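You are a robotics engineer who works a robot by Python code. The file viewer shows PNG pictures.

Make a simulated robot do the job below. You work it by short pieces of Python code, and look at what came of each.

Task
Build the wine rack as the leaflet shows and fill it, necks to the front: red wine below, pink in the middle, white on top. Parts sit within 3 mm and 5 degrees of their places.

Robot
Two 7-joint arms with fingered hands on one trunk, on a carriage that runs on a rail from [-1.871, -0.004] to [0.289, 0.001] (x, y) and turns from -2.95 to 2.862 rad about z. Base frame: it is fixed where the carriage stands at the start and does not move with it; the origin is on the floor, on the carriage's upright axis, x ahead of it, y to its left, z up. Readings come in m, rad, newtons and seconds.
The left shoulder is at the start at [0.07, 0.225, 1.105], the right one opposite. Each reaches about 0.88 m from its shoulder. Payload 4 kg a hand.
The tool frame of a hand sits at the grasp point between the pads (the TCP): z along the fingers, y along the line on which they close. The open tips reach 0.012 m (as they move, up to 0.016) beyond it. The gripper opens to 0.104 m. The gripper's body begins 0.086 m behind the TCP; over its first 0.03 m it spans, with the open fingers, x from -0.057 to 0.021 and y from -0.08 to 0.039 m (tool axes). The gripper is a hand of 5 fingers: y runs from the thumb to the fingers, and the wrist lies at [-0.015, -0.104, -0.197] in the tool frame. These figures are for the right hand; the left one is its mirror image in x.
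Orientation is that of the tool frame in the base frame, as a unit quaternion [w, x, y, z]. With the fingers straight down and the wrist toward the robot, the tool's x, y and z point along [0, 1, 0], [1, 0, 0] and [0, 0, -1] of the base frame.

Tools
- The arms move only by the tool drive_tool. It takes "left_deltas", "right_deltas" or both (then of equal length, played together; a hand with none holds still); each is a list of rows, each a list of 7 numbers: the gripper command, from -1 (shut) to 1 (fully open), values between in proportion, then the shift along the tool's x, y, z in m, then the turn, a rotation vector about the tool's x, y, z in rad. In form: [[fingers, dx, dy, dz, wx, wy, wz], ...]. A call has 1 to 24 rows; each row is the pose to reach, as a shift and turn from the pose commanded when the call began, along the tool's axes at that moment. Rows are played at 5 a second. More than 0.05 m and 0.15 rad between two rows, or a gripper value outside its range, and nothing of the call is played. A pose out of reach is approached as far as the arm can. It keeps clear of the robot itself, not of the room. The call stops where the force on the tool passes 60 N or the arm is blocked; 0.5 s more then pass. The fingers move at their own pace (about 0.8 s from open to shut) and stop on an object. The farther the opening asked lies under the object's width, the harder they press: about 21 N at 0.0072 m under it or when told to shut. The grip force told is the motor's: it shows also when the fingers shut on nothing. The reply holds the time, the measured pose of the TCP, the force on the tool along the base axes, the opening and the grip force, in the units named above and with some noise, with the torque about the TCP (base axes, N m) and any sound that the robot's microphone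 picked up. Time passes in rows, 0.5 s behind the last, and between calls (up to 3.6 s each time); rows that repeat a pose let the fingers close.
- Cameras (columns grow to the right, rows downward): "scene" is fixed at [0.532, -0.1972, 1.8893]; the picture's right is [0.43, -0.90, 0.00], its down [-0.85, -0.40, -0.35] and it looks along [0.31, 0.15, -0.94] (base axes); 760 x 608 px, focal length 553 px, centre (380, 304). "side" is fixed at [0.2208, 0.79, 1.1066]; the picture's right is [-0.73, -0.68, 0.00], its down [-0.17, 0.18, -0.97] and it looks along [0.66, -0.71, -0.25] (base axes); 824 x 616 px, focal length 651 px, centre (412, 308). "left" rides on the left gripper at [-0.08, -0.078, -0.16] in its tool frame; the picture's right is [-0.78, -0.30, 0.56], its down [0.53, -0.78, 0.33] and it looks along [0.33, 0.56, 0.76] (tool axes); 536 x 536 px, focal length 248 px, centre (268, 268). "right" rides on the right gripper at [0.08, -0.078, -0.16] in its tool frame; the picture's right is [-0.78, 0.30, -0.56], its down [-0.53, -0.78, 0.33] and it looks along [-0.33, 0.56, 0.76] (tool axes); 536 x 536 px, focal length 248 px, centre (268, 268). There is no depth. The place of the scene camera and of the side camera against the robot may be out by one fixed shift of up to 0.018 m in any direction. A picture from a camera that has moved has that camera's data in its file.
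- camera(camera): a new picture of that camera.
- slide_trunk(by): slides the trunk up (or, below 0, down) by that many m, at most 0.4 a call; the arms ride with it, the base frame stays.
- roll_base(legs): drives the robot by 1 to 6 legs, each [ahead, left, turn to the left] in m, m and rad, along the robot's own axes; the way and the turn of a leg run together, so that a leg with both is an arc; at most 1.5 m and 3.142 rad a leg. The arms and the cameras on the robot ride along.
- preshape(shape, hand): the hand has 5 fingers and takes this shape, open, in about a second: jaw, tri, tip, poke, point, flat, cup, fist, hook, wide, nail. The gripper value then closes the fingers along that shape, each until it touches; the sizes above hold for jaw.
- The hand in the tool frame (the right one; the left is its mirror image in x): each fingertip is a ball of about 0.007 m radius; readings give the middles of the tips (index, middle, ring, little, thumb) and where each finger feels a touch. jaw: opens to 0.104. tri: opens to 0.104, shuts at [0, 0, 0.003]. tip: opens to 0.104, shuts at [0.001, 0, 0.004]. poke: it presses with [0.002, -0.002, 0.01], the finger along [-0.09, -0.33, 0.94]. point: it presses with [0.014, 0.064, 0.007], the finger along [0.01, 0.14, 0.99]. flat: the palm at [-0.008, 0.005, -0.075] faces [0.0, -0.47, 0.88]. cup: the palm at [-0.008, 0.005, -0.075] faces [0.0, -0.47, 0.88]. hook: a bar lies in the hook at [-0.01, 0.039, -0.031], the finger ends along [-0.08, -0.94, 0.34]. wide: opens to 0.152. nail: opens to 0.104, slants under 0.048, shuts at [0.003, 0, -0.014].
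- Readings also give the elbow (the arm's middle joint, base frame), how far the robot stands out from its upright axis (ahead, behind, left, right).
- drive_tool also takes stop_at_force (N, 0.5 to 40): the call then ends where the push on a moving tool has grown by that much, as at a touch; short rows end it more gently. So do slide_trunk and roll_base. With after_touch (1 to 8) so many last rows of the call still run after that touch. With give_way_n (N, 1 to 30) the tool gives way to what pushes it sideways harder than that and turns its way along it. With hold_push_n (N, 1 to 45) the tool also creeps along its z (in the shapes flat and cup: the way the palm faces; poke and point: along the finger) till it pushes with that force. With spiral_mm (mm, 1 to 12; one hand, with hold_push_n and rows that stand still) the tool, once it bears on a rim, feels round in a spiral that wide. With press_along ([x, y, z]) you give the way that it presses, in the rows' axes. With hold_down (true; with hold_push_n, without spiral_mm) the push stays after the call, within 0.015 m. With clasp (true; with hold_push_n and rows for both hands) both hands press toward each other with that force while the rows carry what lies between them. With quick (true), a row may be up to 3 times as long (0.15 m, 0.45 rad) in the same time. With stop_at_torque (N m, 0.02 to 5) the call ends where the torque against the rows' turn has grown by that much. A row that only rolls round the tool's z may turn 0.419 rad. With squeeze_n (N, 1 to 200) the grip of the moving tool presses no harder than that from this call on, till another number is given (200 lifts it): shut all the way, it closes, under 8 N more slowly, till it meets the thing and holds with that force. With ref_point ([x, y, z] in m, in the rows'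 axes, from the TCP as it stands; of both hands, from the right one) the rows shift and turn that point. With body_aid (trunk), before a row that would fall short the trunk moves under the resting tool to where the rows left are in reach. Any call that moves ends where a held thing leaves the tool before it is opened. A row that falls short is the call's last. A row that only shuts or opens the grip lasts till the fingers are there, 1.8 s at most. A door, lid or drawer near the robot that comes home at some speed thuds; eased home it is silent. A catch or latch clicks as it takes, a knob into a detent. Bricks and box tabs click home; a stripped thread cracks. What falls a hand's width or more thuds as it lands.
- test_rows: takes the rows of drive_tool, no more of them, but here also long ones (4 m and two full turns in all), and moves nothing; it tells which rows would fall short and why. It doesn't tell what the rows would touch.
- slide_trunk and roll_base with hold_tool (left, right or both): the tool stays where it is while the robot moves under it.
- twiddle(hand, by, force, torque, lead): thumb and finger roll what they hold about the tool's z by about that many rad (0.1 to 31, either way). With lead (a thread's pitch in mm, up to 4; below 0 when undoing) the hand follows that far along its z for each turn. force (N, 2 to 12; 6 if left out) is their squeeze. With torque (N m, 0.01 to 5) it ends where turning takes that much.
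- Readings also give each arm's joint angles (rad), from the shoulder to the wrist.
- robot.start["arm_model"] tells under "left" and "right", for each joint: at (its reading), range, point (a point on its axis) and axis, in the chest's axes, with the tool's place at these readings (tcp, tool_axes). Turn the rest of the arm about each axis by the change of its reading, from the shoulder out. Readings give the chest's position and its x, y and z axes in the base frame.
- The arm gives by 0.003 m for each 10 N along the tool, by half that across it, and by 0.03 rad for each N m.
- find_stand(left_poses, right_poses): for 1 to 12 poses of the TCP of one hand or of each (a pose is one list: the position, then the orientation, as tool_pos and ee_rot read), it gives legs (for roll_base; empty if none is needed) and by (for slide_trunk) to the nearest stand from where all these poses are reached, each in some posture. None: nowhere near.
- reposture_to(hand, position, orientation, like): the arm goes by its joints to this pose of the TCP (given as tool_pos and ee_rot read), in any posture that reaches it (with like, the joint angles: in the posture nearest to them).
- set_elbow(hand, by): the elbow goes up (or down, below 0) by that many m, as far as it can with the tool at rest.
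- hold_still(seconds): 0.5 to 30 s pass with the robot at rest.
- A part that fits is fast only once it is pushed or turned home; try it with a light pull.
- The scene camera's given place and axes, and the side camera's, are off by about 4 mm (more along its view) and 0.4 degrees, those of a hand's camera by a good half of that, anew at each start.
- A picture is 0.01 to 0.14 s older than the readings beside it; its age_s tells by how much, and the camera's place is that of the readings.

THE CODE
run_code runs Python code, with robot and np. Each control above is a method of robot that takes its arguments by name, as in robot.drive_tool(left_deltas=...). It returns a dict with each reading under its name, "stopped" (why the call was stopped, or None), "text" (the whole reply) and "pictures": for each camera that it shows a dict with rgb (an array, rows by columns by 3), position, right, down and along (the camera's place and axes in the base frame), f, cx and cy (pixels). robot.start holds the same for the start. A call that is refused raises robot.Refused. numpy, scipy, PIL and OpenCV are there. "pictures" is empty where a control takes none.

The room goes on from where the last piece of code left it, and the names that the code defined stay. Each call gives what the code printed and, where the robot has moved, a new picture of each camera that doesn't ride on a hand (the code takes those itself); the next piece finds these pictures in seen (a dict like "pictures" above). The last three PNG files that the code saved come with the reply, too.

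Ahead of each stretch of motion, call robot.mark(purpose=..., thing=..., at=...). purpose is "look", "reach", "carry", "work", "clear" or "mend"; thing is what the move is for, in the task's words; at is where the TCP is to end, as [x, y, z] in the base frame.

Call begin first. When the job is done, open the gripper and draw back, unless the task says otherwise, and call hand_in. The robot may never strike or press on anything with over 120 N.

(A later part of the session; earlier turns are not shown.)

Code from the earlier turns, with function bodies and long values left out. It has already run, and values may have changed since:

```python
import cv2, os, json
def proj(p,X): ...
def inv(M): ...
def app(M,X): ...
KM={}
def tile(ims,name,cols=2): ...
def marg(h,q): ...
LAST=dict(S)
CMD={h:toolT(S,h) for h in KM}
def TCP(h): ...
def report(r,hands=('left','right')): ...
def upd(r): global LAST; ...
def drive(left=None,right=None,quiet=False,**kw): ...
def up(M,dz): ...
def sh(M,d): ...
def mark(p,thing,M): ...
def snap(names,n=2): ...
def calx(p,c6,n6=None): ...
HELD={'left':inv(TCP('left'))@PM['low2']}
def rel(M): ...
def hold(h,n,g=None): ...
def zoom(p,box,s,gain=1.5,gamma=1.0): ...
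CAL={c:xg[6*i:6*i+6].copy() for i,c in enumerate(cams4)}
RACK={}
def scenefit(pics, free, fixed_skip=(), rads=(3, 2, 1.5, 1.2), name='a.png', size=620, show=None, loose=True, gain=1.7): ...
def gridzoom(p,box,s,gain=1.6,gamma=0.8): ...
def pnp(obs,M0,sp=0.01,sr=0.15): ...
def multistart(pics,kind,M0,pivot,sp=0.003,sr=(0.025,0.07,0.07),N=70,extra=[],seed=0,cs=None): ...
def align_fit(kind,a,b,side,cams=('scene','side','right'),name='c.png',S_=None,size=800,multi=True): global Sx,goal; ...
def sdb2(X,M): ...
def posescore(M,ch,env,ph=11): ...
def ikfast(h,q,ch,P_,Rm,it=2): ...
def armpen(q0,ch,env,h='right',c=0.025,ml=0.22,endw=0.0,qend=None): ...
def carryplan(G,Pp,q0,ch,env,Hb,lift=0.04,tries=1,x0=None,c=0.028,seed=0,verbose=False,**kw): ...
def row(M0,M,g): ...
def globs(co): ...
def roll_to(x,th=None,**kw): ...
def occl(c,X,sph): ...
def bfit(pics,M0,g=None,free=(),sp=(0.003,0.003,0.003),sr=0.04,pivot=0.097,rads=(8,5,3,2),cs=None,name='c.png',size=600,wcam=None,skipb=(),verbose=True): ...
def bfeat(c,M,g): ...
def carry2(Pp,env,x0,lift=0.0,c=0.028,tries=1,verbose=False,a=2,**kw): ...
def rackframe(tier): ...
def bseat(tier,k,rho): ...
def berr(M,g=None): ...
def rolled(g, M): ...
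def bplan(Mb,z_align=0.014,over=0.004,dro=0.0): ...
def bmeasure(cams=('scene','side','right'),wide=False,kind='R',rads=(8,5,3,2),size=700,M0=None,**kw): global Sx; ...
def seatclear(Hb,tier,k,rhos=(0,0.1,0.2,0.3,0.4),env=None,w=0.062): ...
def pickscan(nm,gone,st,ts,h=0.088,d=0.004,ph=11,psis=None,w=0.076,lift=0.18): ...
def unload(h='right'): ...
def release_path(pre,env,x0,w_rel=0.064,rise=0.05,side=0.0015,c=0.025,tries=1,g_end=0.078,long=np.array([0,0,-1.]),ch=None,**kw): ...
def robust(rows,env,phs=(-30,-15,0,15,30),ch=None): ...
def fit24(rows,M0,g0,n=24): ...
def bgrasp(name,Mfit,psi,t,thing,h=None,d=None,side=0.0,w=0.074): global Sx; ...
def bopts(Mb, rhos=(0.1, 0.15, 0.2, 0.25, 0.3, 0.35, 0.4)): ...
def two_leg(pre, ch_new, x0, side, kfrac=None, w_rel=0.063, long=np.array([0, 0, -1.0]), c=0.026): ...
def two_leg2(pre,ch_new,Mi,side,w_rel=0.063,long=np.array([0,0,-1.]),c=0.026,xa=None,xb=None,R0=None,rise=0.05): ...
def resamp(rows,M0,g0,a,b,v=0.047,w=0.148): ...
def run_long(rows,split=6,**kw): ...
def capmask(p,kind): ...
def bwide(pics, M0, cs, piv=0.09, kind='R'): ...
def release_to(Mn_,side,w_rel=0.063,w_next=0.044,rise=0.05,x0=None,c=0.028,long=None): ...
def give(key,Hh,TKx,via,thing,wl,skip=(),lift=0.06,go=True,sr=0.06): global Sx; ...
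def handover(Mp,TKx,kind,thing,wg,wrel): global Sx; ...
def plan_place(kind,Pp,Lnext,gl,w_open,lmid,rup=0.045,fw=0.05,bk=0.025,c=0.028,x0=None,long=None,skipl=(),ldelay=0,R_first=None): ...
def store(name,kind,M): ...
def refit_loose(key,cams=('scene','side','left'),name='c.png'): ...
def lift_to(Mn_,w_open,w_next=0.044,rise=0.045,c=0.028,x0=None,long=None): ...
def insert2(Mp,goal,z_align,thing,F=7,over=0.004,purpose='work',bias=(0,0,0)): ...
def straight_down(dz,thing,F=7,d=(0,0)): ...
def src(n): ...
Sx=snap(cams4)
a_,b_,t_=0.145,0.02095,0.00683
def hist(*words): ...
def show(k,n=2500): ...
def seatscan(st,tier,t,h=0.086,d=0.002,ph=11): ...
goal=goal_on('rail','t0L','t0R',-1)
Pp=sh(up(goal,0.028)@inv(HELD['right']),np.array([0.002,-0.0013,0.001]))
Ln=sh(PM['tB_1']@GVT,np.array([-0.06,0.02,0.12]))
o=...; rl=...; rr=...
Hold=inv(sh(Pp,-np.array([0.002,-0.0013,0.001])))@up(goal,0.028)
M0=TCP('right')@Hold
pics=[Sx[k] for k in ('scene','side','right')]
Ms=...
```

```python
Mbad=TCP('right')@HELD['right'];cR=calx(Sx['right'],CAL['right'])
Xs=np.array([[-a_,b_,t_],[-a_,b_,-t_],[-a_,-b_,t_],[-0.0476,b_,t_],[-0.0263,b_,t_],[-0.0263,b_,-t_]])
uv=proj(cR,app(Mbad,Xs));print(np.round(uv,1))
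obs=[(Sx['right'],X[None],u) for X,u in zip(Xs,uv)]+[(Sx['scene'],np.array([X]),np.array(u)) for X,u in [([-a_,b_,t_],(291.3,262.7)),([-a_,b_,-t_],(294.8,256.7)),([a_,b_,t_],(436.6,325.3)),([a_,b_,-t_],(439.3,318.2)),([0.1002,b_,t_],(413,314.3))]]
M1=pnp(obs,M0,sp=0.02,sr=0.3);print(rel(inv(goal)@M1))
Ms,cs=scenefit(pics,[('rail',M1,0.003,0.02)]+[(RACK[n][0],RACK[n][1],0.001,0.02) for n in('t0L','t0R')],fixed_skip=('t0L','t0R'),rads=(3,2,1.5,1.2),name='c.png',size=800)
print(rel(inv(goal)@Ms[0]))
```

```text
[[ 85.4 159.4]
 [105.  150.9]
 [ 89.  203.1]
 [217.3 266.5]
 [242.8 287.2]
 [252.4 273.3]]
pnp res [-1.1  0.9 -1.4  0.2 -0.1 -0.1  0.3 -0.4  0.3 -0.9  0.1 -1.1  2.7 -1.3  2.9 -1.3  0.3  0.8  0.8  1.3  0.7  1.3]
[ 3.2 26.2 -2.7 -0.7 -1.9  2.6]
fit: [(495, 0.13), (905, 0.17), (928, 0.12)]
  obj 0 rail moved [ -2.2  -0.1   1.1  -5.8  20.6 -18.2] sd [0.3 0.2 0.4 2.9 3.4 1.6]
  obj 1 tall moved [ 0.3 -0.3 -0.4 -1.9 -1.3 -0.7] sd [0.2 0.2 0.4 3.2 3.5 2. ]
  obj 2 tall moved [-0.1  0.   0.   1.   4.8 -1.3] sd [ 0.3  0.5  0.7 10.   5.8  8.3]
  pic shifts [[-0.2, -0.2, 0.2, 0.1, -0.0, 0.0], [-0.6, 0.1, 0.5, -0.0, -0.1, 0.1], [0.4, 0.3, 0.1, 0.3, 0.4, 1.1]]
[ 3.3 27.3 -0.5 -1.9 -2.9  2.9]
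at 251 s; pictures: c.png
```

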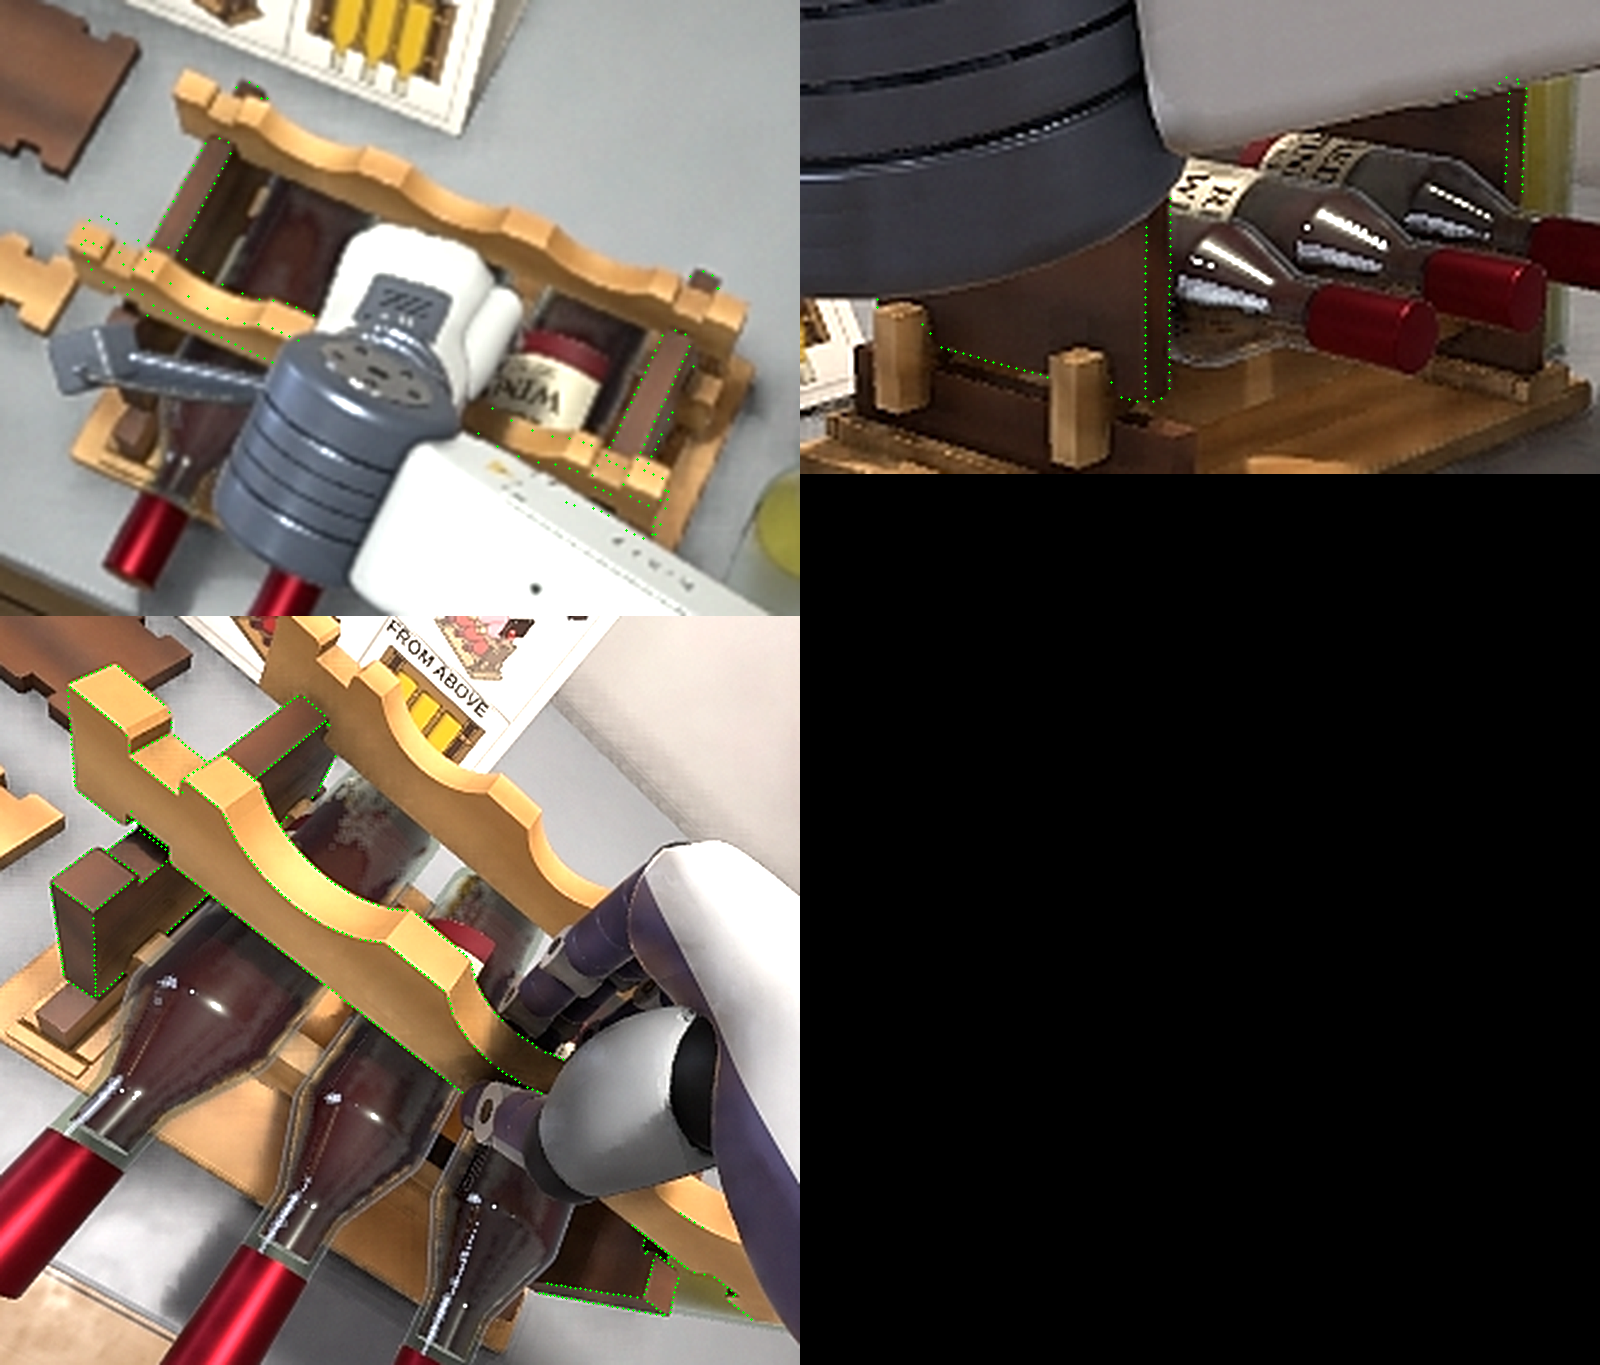

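```python
Sold=Sx;Sx=snap(('scene','side','right'));pics=[Sx[k] for k in ('scene','side','right')]
tile([gridzoom(Sold['scene'],(285,245,335,290),12),gridzoom(Sx['scene'],(285,245,335,290),12),gridzoom(Sold['right'],(70,130,170,230),6),gridzoom(Sx['right'],(70,130,170,230),6)],'a.png')
Ms,cs=scenefit(pics,[('rail',Ms[0],0.003,0.02)]+[(RACK[n][0],RACK[n][1],0.001,0.02) for n in('t0L','t0R')],fixed_skip=('t0L','t0R'),rads=(4,3,2,1.5,1.2),name='c.png',size=800)
print(rel(inv(goal)@Ms[0]),LAST['right_opening'],LAST['right_touch'])
```

```text
fit: [(501, 0.13), (920, 0.18), (694, 0.14)]
  obj 0 rail moved [ 3.5  1.7 -4.  -7.   5.5 -0.4] sd [ 0.5  0.4  1.1  8.2 11.9  3.9]
  obj 1 tall moved [ 0.3 -0.3 -0.4 -1.4 -1.4 -0.9] sd [0.2 0.2 0.4 3.3 3.6 2. ]
  obj 2 tall moved [-0.1 -0.1 -0.1 -0.9  5.1 -0.4] sd [ 0.3  0.5  0.7 10.3  5.9  8.4]
  pic shifts [[-0.3, -0.3, 0.2, 0.1, -0.1, -0.0], [-0.6, 0.1, 0.5, 0.0, -0.1, 0.1], [0.5, 0.3, 0.1, 0.2, 0.7, 1.0]]
[ 1.6 23.3 -4.  -2.2 -2.9  3.3] 0.0025 [[0.007, 0.006, 0.0048], [-0.0101, 0.0042, 0.0041], [-0.0269, 0.0009, -0.0004], [-0.0422, 0.0002, -0.0119], [-0.0005, -0.0087, 0.0025]]
at 253 s; pictures: a.png, c.png
```

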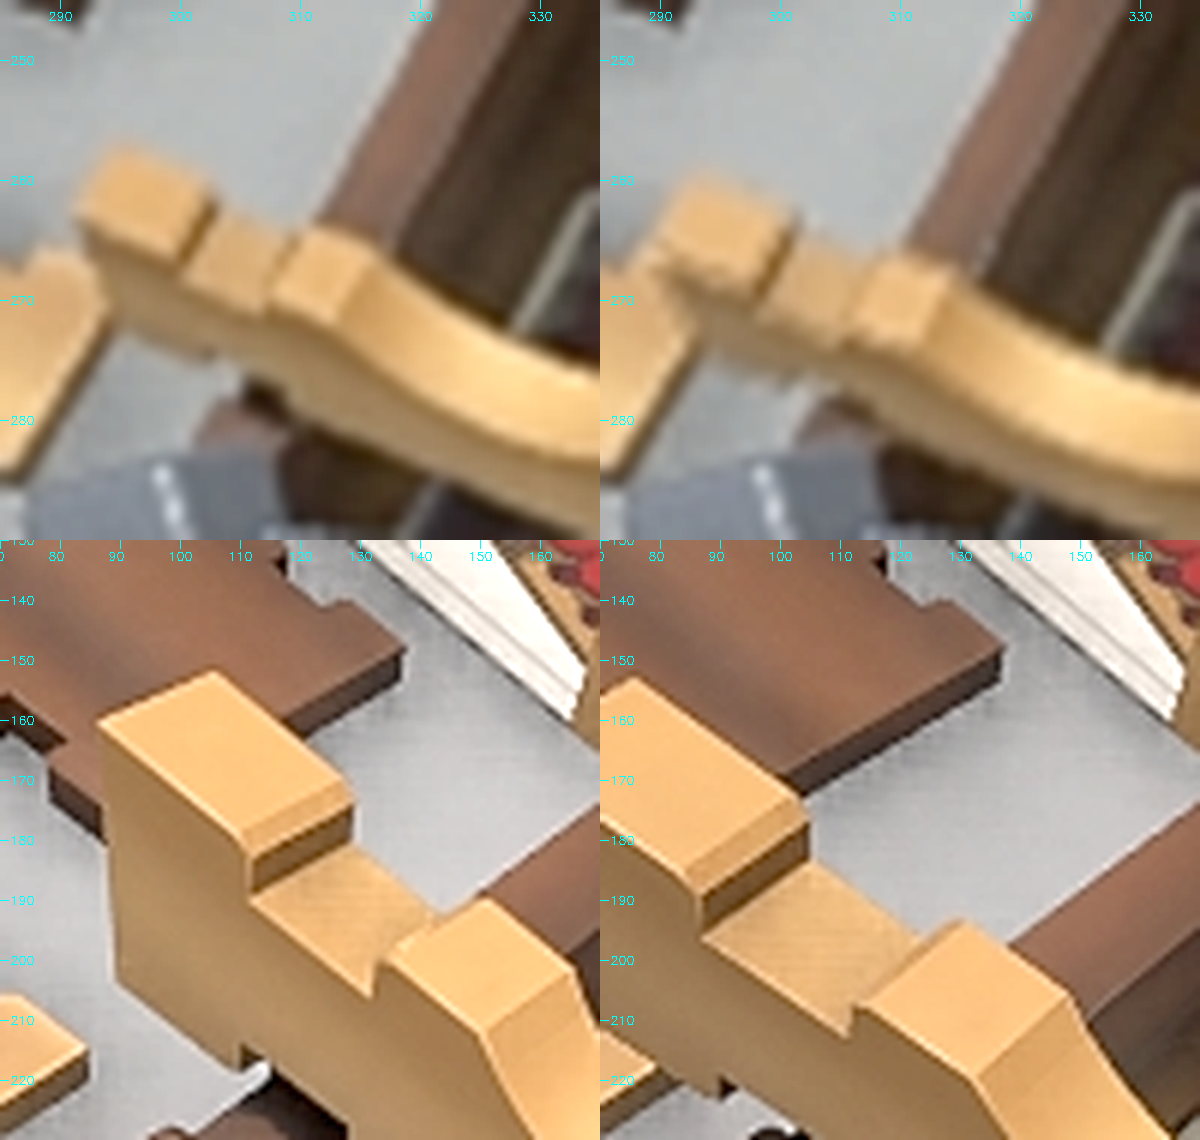

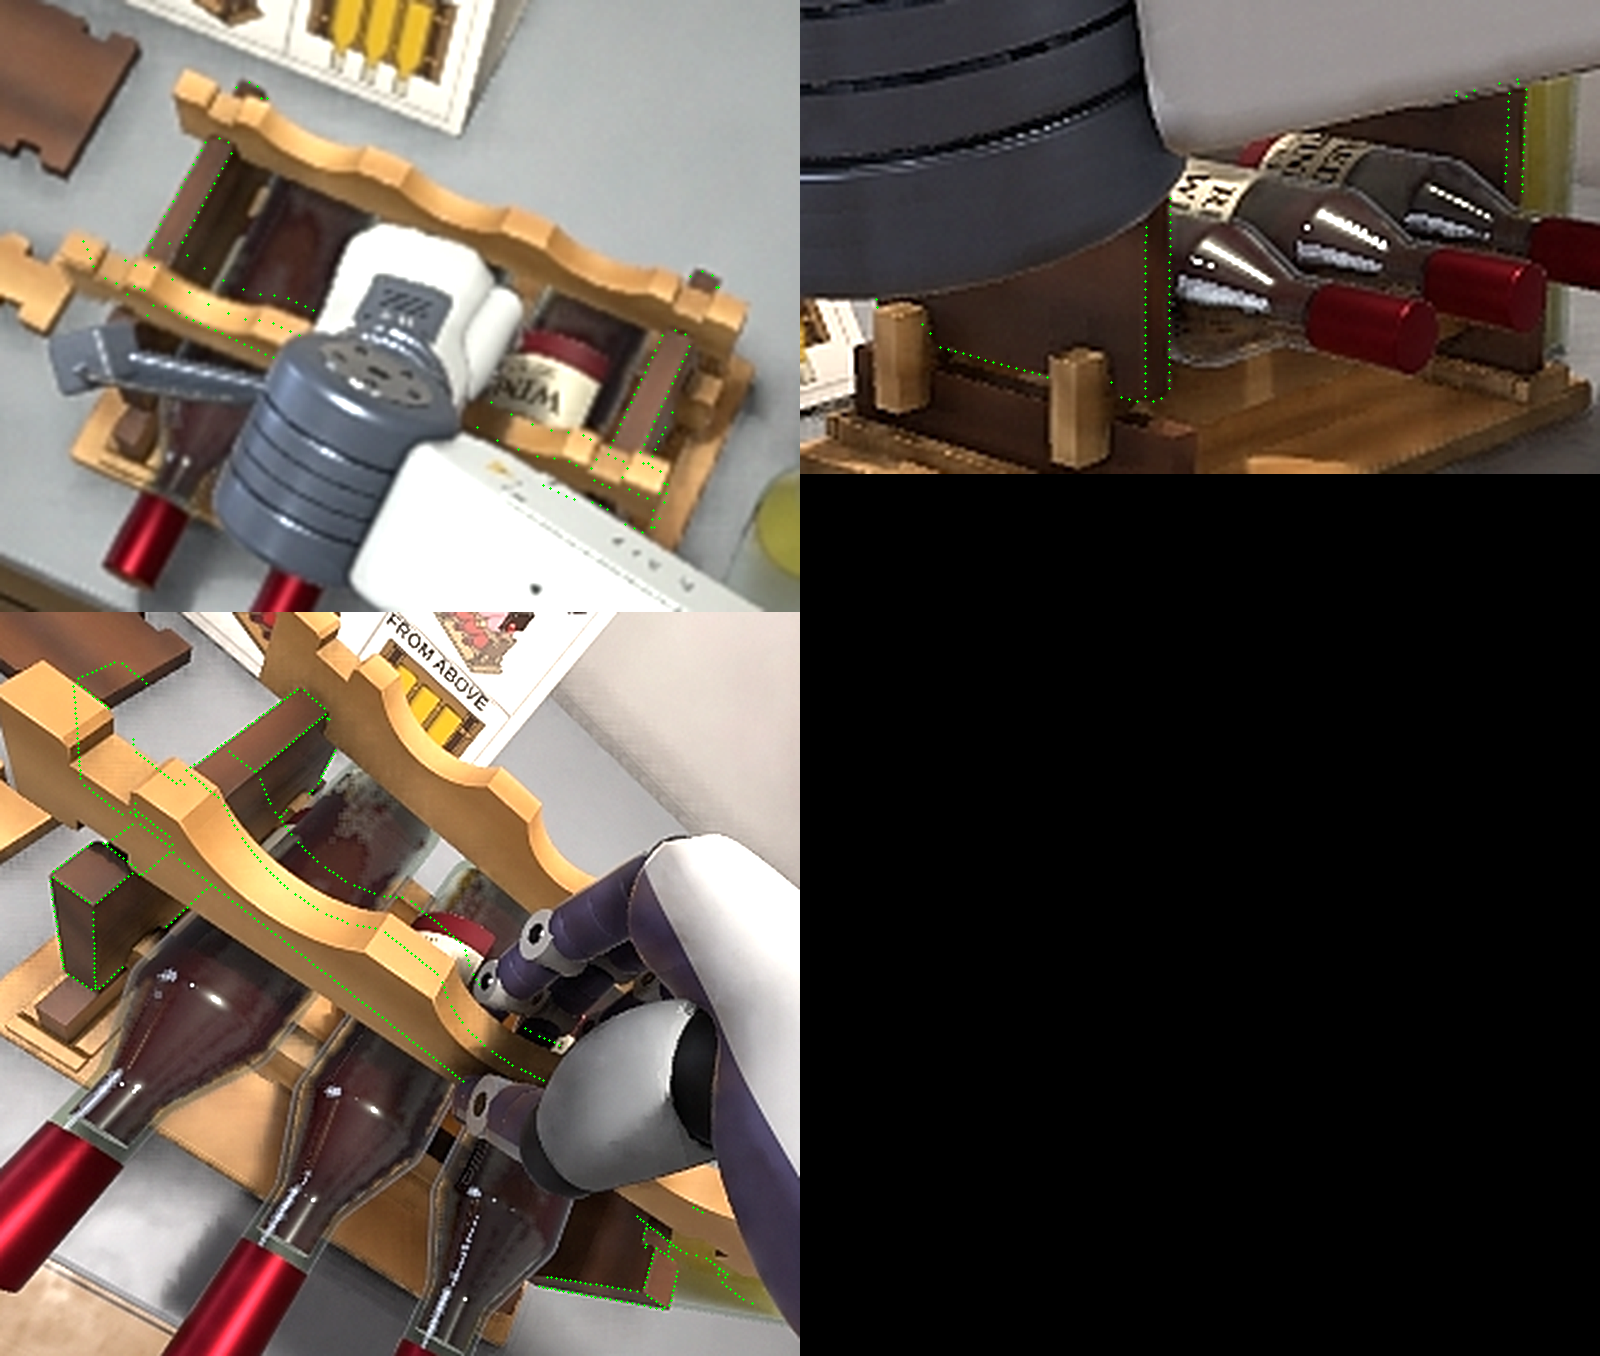

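```python
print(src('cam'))
ims=[]
for i in range(6):
    r=robot.camera(camera='right')
    print(r.get('time'),r.get('right_opening'),r.get('right_grip_force'),r.get('right_touch'),r.get('right_fingertips'))
    ims.append(zoom(r['pictures']['right'],(20,120,440,440),1.3))
print(r['text'])
tile(ims,'a.png',cols=3)
```

```text
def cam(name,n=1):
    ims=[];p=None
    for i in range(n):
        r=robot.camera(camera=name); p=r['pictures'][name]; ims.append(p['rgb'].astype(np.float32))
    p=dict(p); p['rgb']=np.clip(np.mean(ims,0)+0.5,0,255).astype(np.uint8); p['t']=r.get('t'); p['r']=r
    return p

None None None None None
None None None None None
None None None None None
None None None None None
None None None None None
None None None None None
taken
at 256 s; pictures: a.png
```

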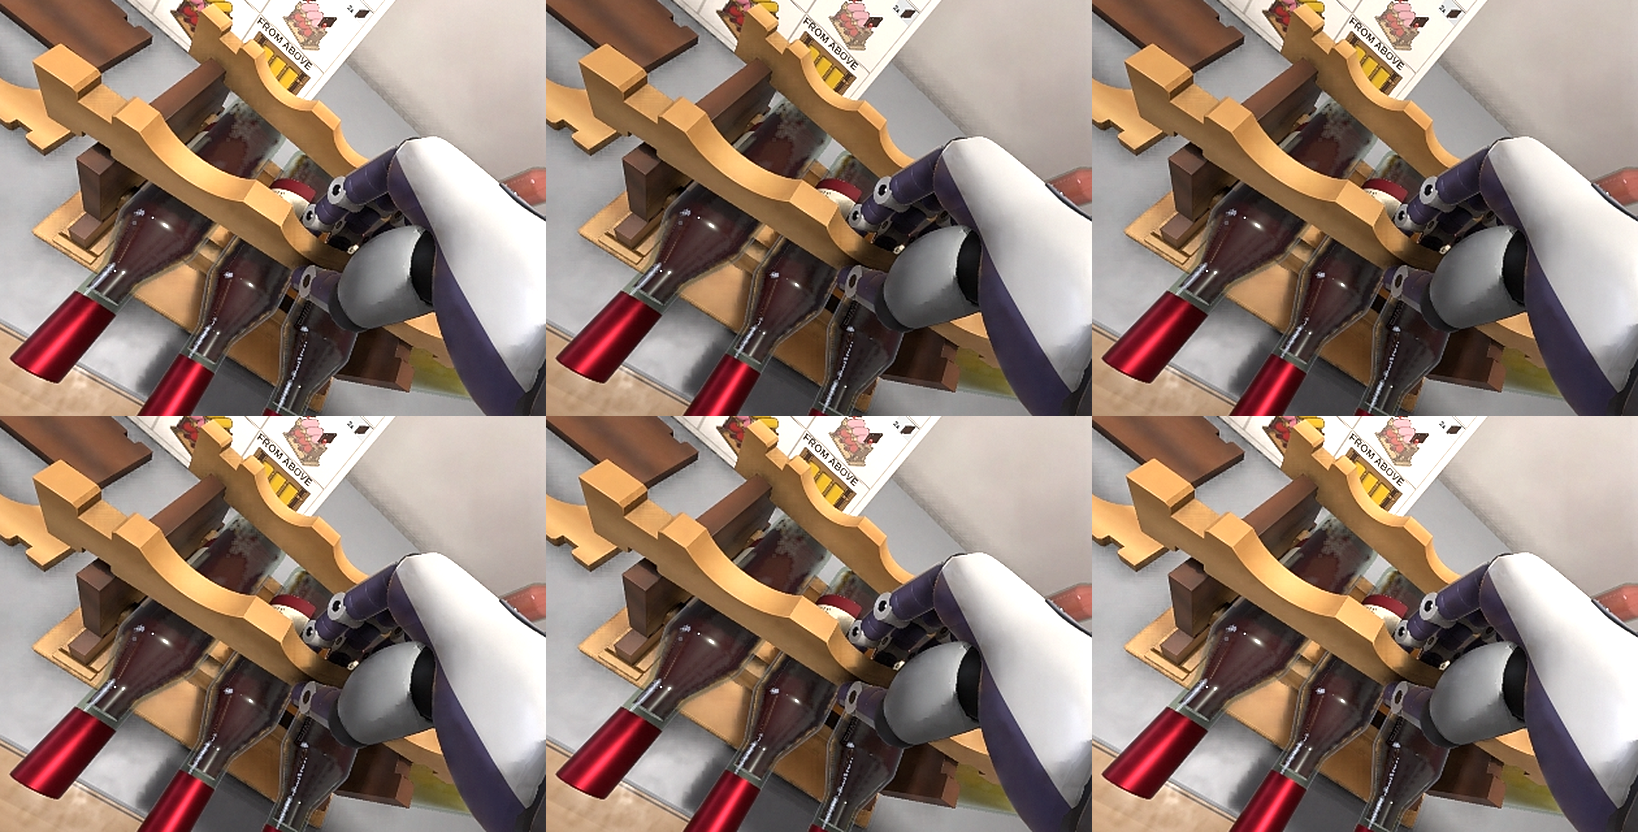

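```python
r=robot.hold_still(seconds=0.5);upd(r);report(r,('right',));print(r['right_fingertips'])
Sx=snap(('scene','side','right'));pics=[Sx[k] for k in ('scene','side','right')]
tile([gridzoom(Sx['scene'],(280,245,330,290),14),gridzoom(Sx['scene'],(405,295,455,340),14),gridzoom(Sx['right'],(30,140,170,240),5),gridzoom(Sx['right'],(200,230,340,380),5)],'a.png')
M1=multistart(pics,'rail',TCP('right')@Hold,TCP('right')[:3,3],0.004,(0.08,0.06,0.04),N=120)
Ms,cs=scenefit(pics,[('rail',M1,0.003,0.02)]+[(RACK[n][0],RACK[n][1],0.001,0.02) for n in('t0L','t0R')],fixed_skip=('t0L','t0R'),rads=(3,2,1.5,1.2),name='c.png',size=800)
print(rel(inv(goal)@Ms[0]))
```

```text
t 258.1 stopped: None | base [0.2825, 0.0009, 0.038] z 1.1139
  * left_mean force : [0.27, -0.17, -0.3]
  * right_mean force : [-0.27, -0.09, 0.03]
  * right_touch : [[0.0068, 0.0043, 0.0055], [-0.0108, 0.0024, 0.0036], [-0.0268, 0.0006, 0.0006], [-0.0396, 0.0001, -0.0135], [-0.0009, -0.0099, 0.0034]]
  right [0.8444, -0.0116, 0.9433] err [-2.1 -0.2 -0.7 -2.  -2.9  3.1] F [-0.1, -0.2, -0.8] Tq [0.01, -0.01, 0.01] open 0.0018 grip 21.1 
     q [ 1.76  0.5  -1.7   1.88  1.09 -1.28  1.38] elb [0.6694, -0.357, 1.1686] sw 9
[[0.0063, 0.0082, 0.0056], [-0.0104, 0.0072, 0.0041], [-0.0279, 0.0056, 0.0002], [-0.0412, 0.005, -0.0131], [0.0, -0.0165, 0.0027]]
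multi [ -0.6  -1.4  -1.6 -60.7  -2.7 -24.9] [0.79 0.75 0.71 0.61 0.54 0.5  0.47 0.41]
fit: [(491, 0.13), (907, 0.18), (927, 0.14)]
  obj 0 rail moved [-0.5 -0.2  1.1  1.6 -9.9 -1.3] sd [0.3 0.2 0.5 3.4 3.5 1.7]
  obj 1 tall moved [ 0.3 -0.3 -0.4 -1.9 -1.4 -0.8] sd [0.2 0.2 0.4 3.1 3.5 1.9]
  obj 2 tall moved [-0.1 -0.  -0.  -0.9  4.5 -1.3] sd [ 0.3  0.6  0.7 11.3  5.9  8.3]
  pic shifts [[-0.2, -0.3, 0.2, 0.1, -0.0, 0.1], [-0.6, 0.1, 0.5, -0.0, -0.1, 0.1], [0.5, 0.4, 0.1, 0.1, 0.5, 0.9]]
[ 2.8 27.3  1.1  0.9 -1.3  3.5]
at 258 s; pictures: scene, side, a.png, c.png
```

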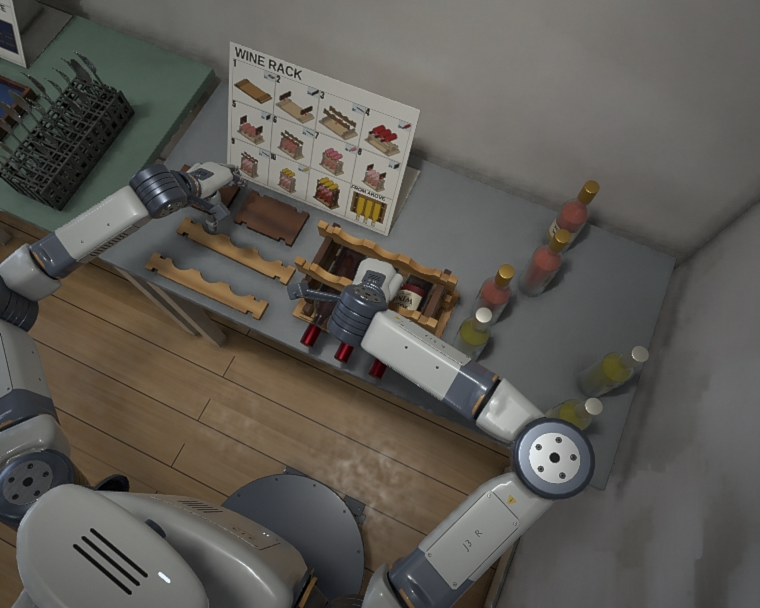

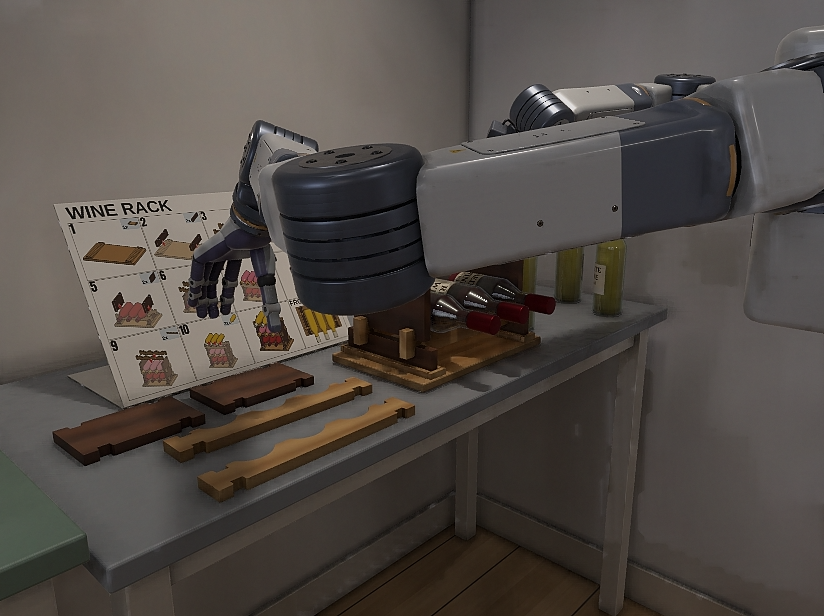

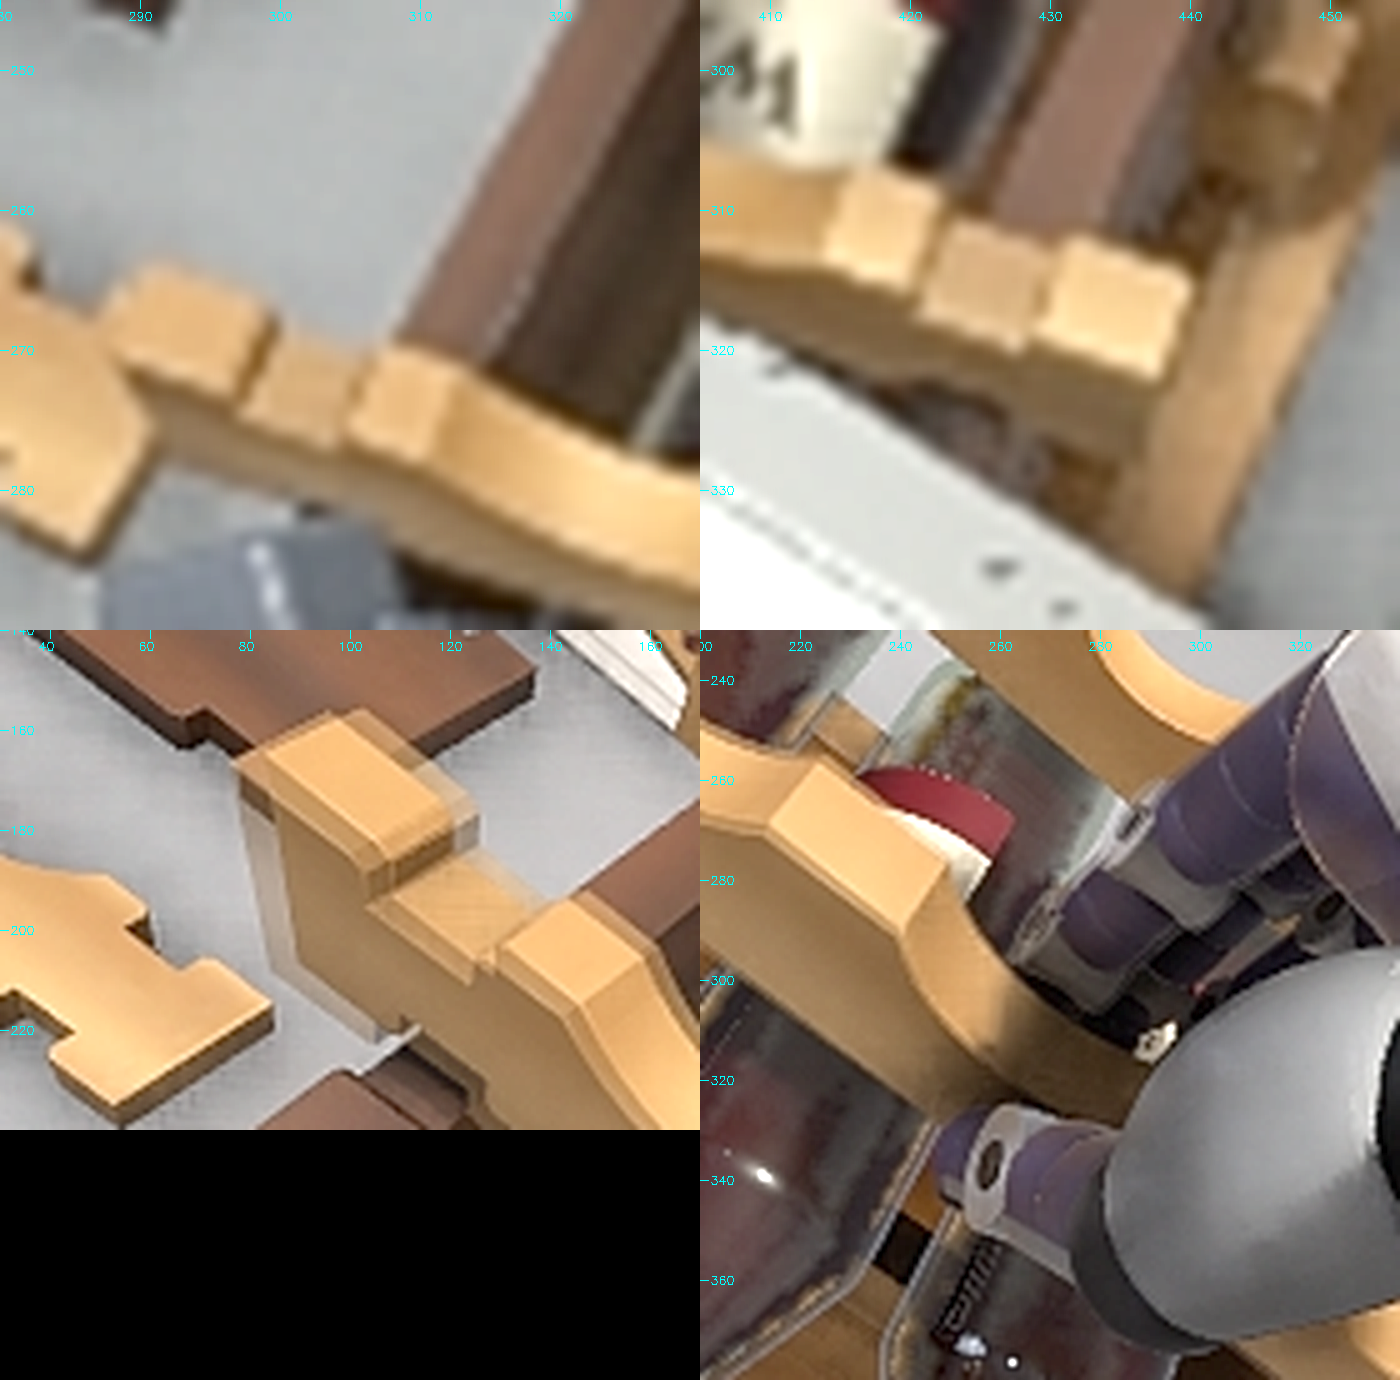

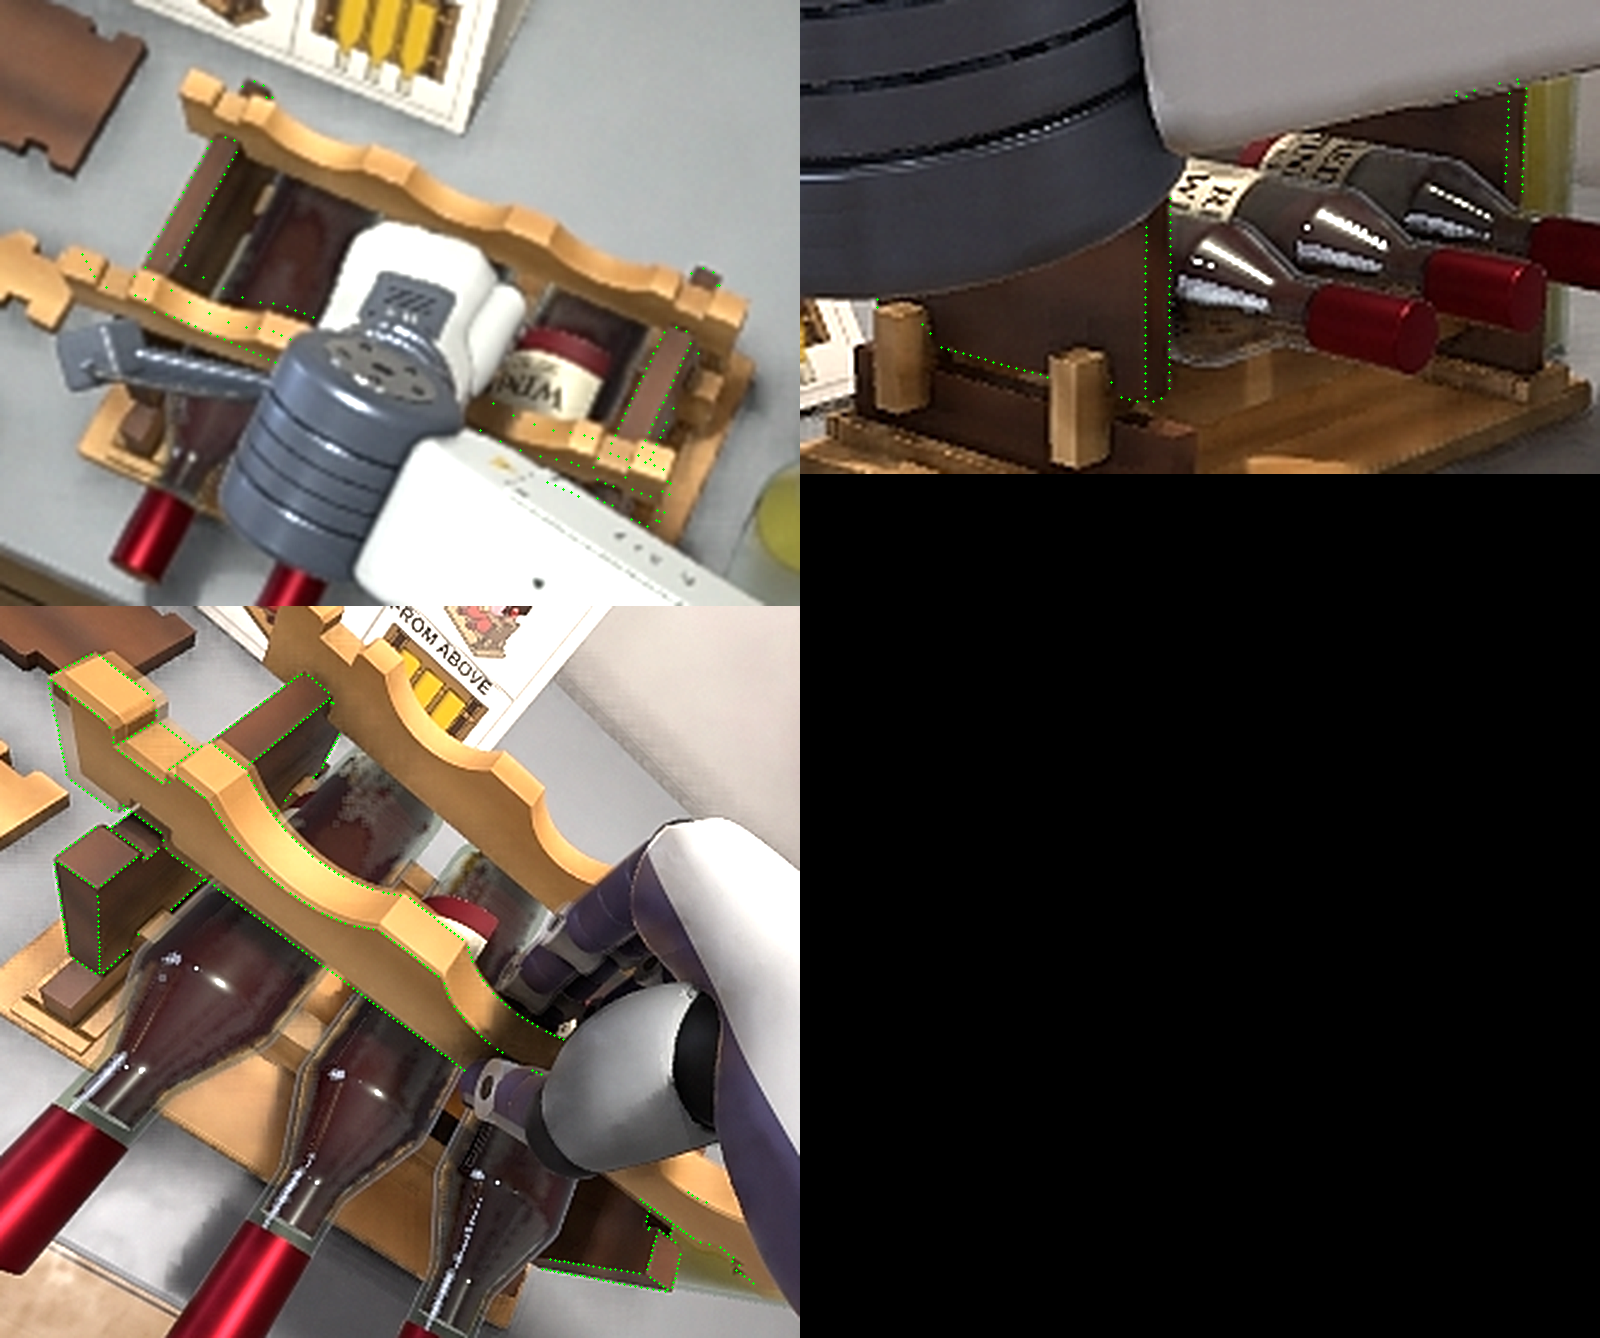

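```python
mark('mend','front rail of the middle tier',CMD['right'])
r=drive(right=hold('right',4),squeeze_n=11);print(r['right_fingertips'])
def watch(n=20,box=(40,130,260,300)):
    ims=[];ps=[]
    for i in range(n):
        p=robot.camera(camera='right')['pictures']['right'];ps.append(p);ims.append(p['rgb'][box[1]:box[3],box[0]:box[2]].astype(np.float32).mean(2))
    fl=[cv2.calcOpticalFlowFarneback(ims[0],im,None,0.5,4,21,3,5,1.1,0) for im in ims]
    print([np.round(f[25:60,35:75].reshape(-1,2).mean(0),1).tolist() for f in fl]);return ps
ps=watch(20)
tile([zoom(p,(20,120,440,440),1.2) for p in ps[::4]+ps[-1:]],'a.png',cols=3)
```

```text
t 259.8 stopped: None | base [0.2825, 0.0009, 0.038] z 1.1139
  * left_mean force : [-0.14, 0.01, 0.19]
  * right_mean force : [-0.07, -0.09, -0.01]
  * right_touch : [[0.0061, 0.0047, 0.0053], [-0.01, 0.0028, 0.0046], [-0.026, 0.0015, 0.0012], None, [0.0003, -0.0103, 0.0031]]
  * right joints allow a turn about the tool's z of : [2.443, -3.665]
  right [0.8444, -0.0116, 0.9433] err [-2.1 -0.2 -0.7 -2.  -2.9  3.1] F [0.0, 0.1, -0.1] Tq [-0.03, 0.02, -0.03] open 0.0044 grip 10.6 
     q [ 1.76  0.5  -1.7   1.88  1.09 -1.28  1.38] elb [0.6694, -0.357, 1.1686] sw 9
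[[0.0053, 0.0093, 0.0049], [-0.0098, 0.0097, 0.0035], [-0.0271, 0.0068, 0.0011], [-0.0416, 0.0058, -0.0113], [0.0003, -0.0149, 0.0034]]
[[0.0, 0.0], [0.0, -0.0], [0.0, -0.0], [0.0, -0.0], [0.0, -0.0], [0.0, -0.0], [0.0, -0.0], [0.0, -0.0], [0.0, -0.0], [0.0, -0.0], [0.0, -0.0], [0.0, -0.0], [0.0, -0.0], [0.0, -0.0], [0.0, -0.0], [0.0, -0.10000000149011612], [0.0, -0.0], [0.0, -0.0], [0.0, -0.0], [0.0, -0.0]]
at 260 s; pictures: scene, side, a.png
```

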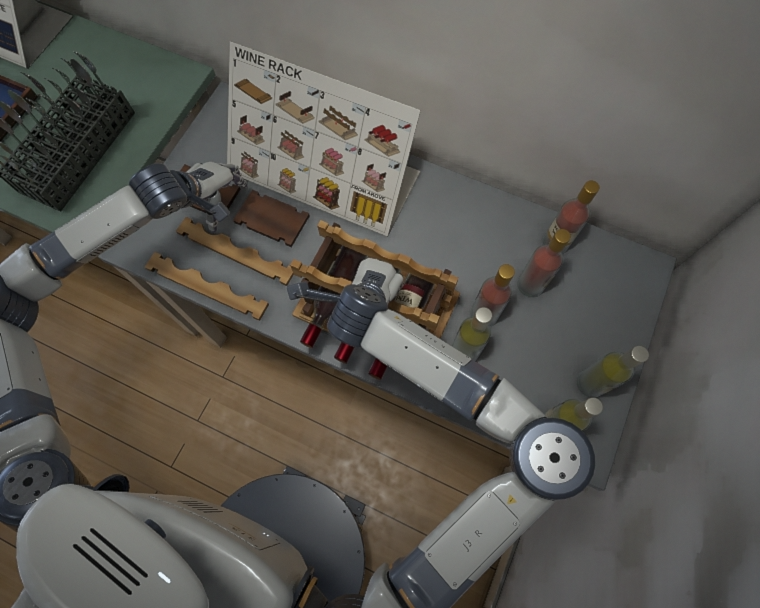

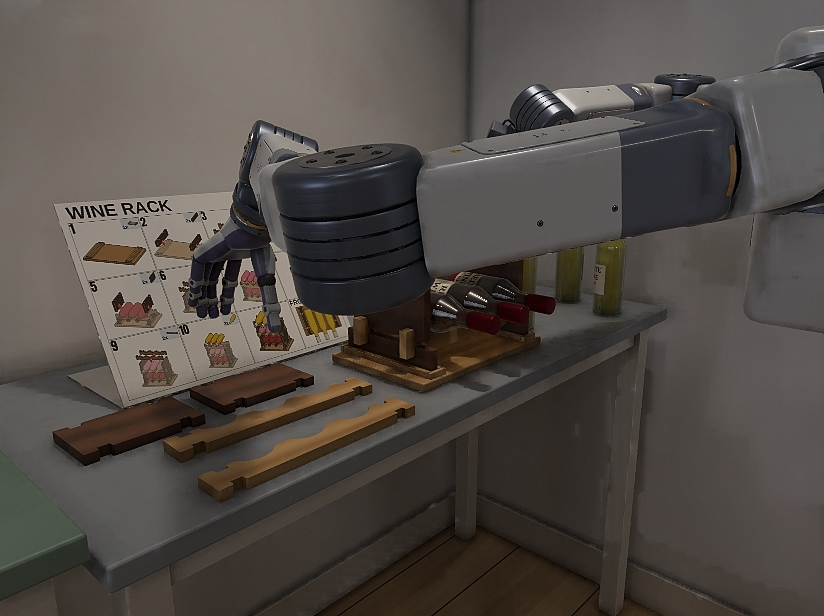

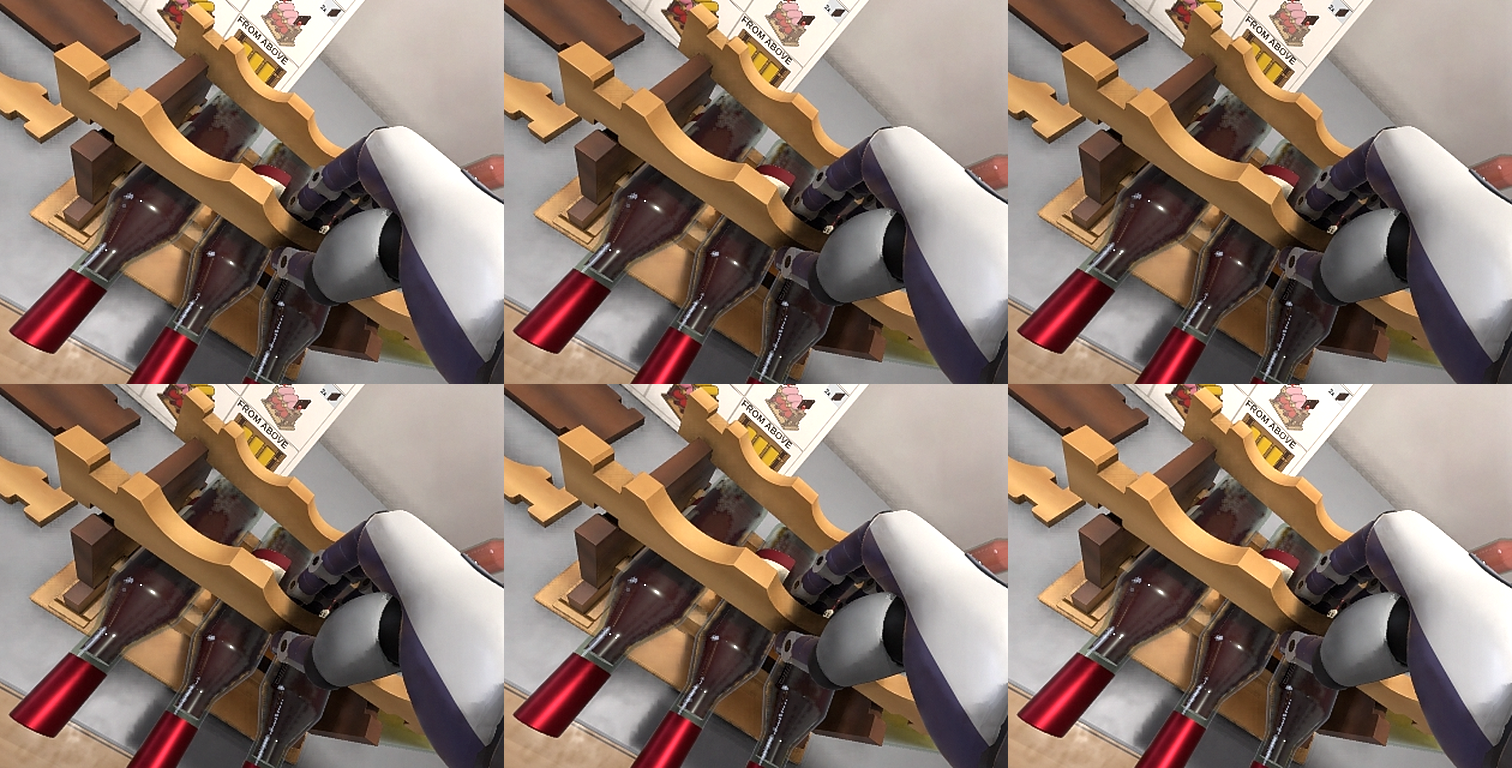

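```python
Sx=snap(('scene','side','right'));pics=[Sx[k] for k in ('scene','side','right')]
def flow(p,q,box=(40,130,260,300)):
    a,b=[x['rgb'][box[1]:box[3],box[0]:box[2]].astype(np.float32).mean(2) for x in(p,q)];f=cv2.calcOpticalFlowFarneback(a,b,None,0.5,4,21,3,5,1.1,0);return np.round(f[25:60,35:75].reshape(-1,2).mean(0),1)
print(flow(ps[0],Sx['right']))
M1=multistart(pics,'rail',Ms[0],TCP('right')[:3,3],0.004,(0.08,0.06,0.04),N=100)
Ms,cs=scenefit(pics,[('rail',M1,0.003,0.02)]+[(RACK[n][0],RACK[n][1],0.001,0.02) for n in('t0L','t0R')],fixed_skip=('t0L','t0R'),rads=(3,2,1.5,1.2),name='c.png',size=800)
print(rel(inv(goal)@Ms[0]))
print(flow(ps[0],snap(['right'])['right']))
```

```text
[-2.8  1.8]
multi [-0.3  2.4 -1.2 19.4 42.1 49.3] [0.96 0.96 0.93 0.62 0.53 0.49 0.45 0.44 0.38]
fit: [(534, 0.15), (906, 0.18), (922, 0.14)]
  obj 0 rail moved [ 0.1  0.   0.8  0.1 -6.1  0.7] sd [0.3 0.2 0.6 4.4 3.2 2. ]
  obj 1 tall moved [ 0.4 -0.3 -0.3 -1.2 -1.6 -1.1] sd [0.2 0.2 0.4 3.2 3.5 2. ]
  obj 2 tall moved [ 0.1 -0.1 -0.3 -1.4  5.4  0.1] sd [ 0.3  0.5  0.7 10.3  5.8  8.1]
  pic shifts [[-0.4, -0.2, 0.2, 0.1, -0.1, -0.0], [-0.6, 0.1, 0.5, -0.0, -0.0, 0.1], [0.7, 0.3, 0.1, 0.5, 1.4, 1.0]]
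[ 0.6 27.2  1.4 -1.1  1.6  2.4]
[ 0.1 -0.6]
at 265 s; pictures: c.png
```

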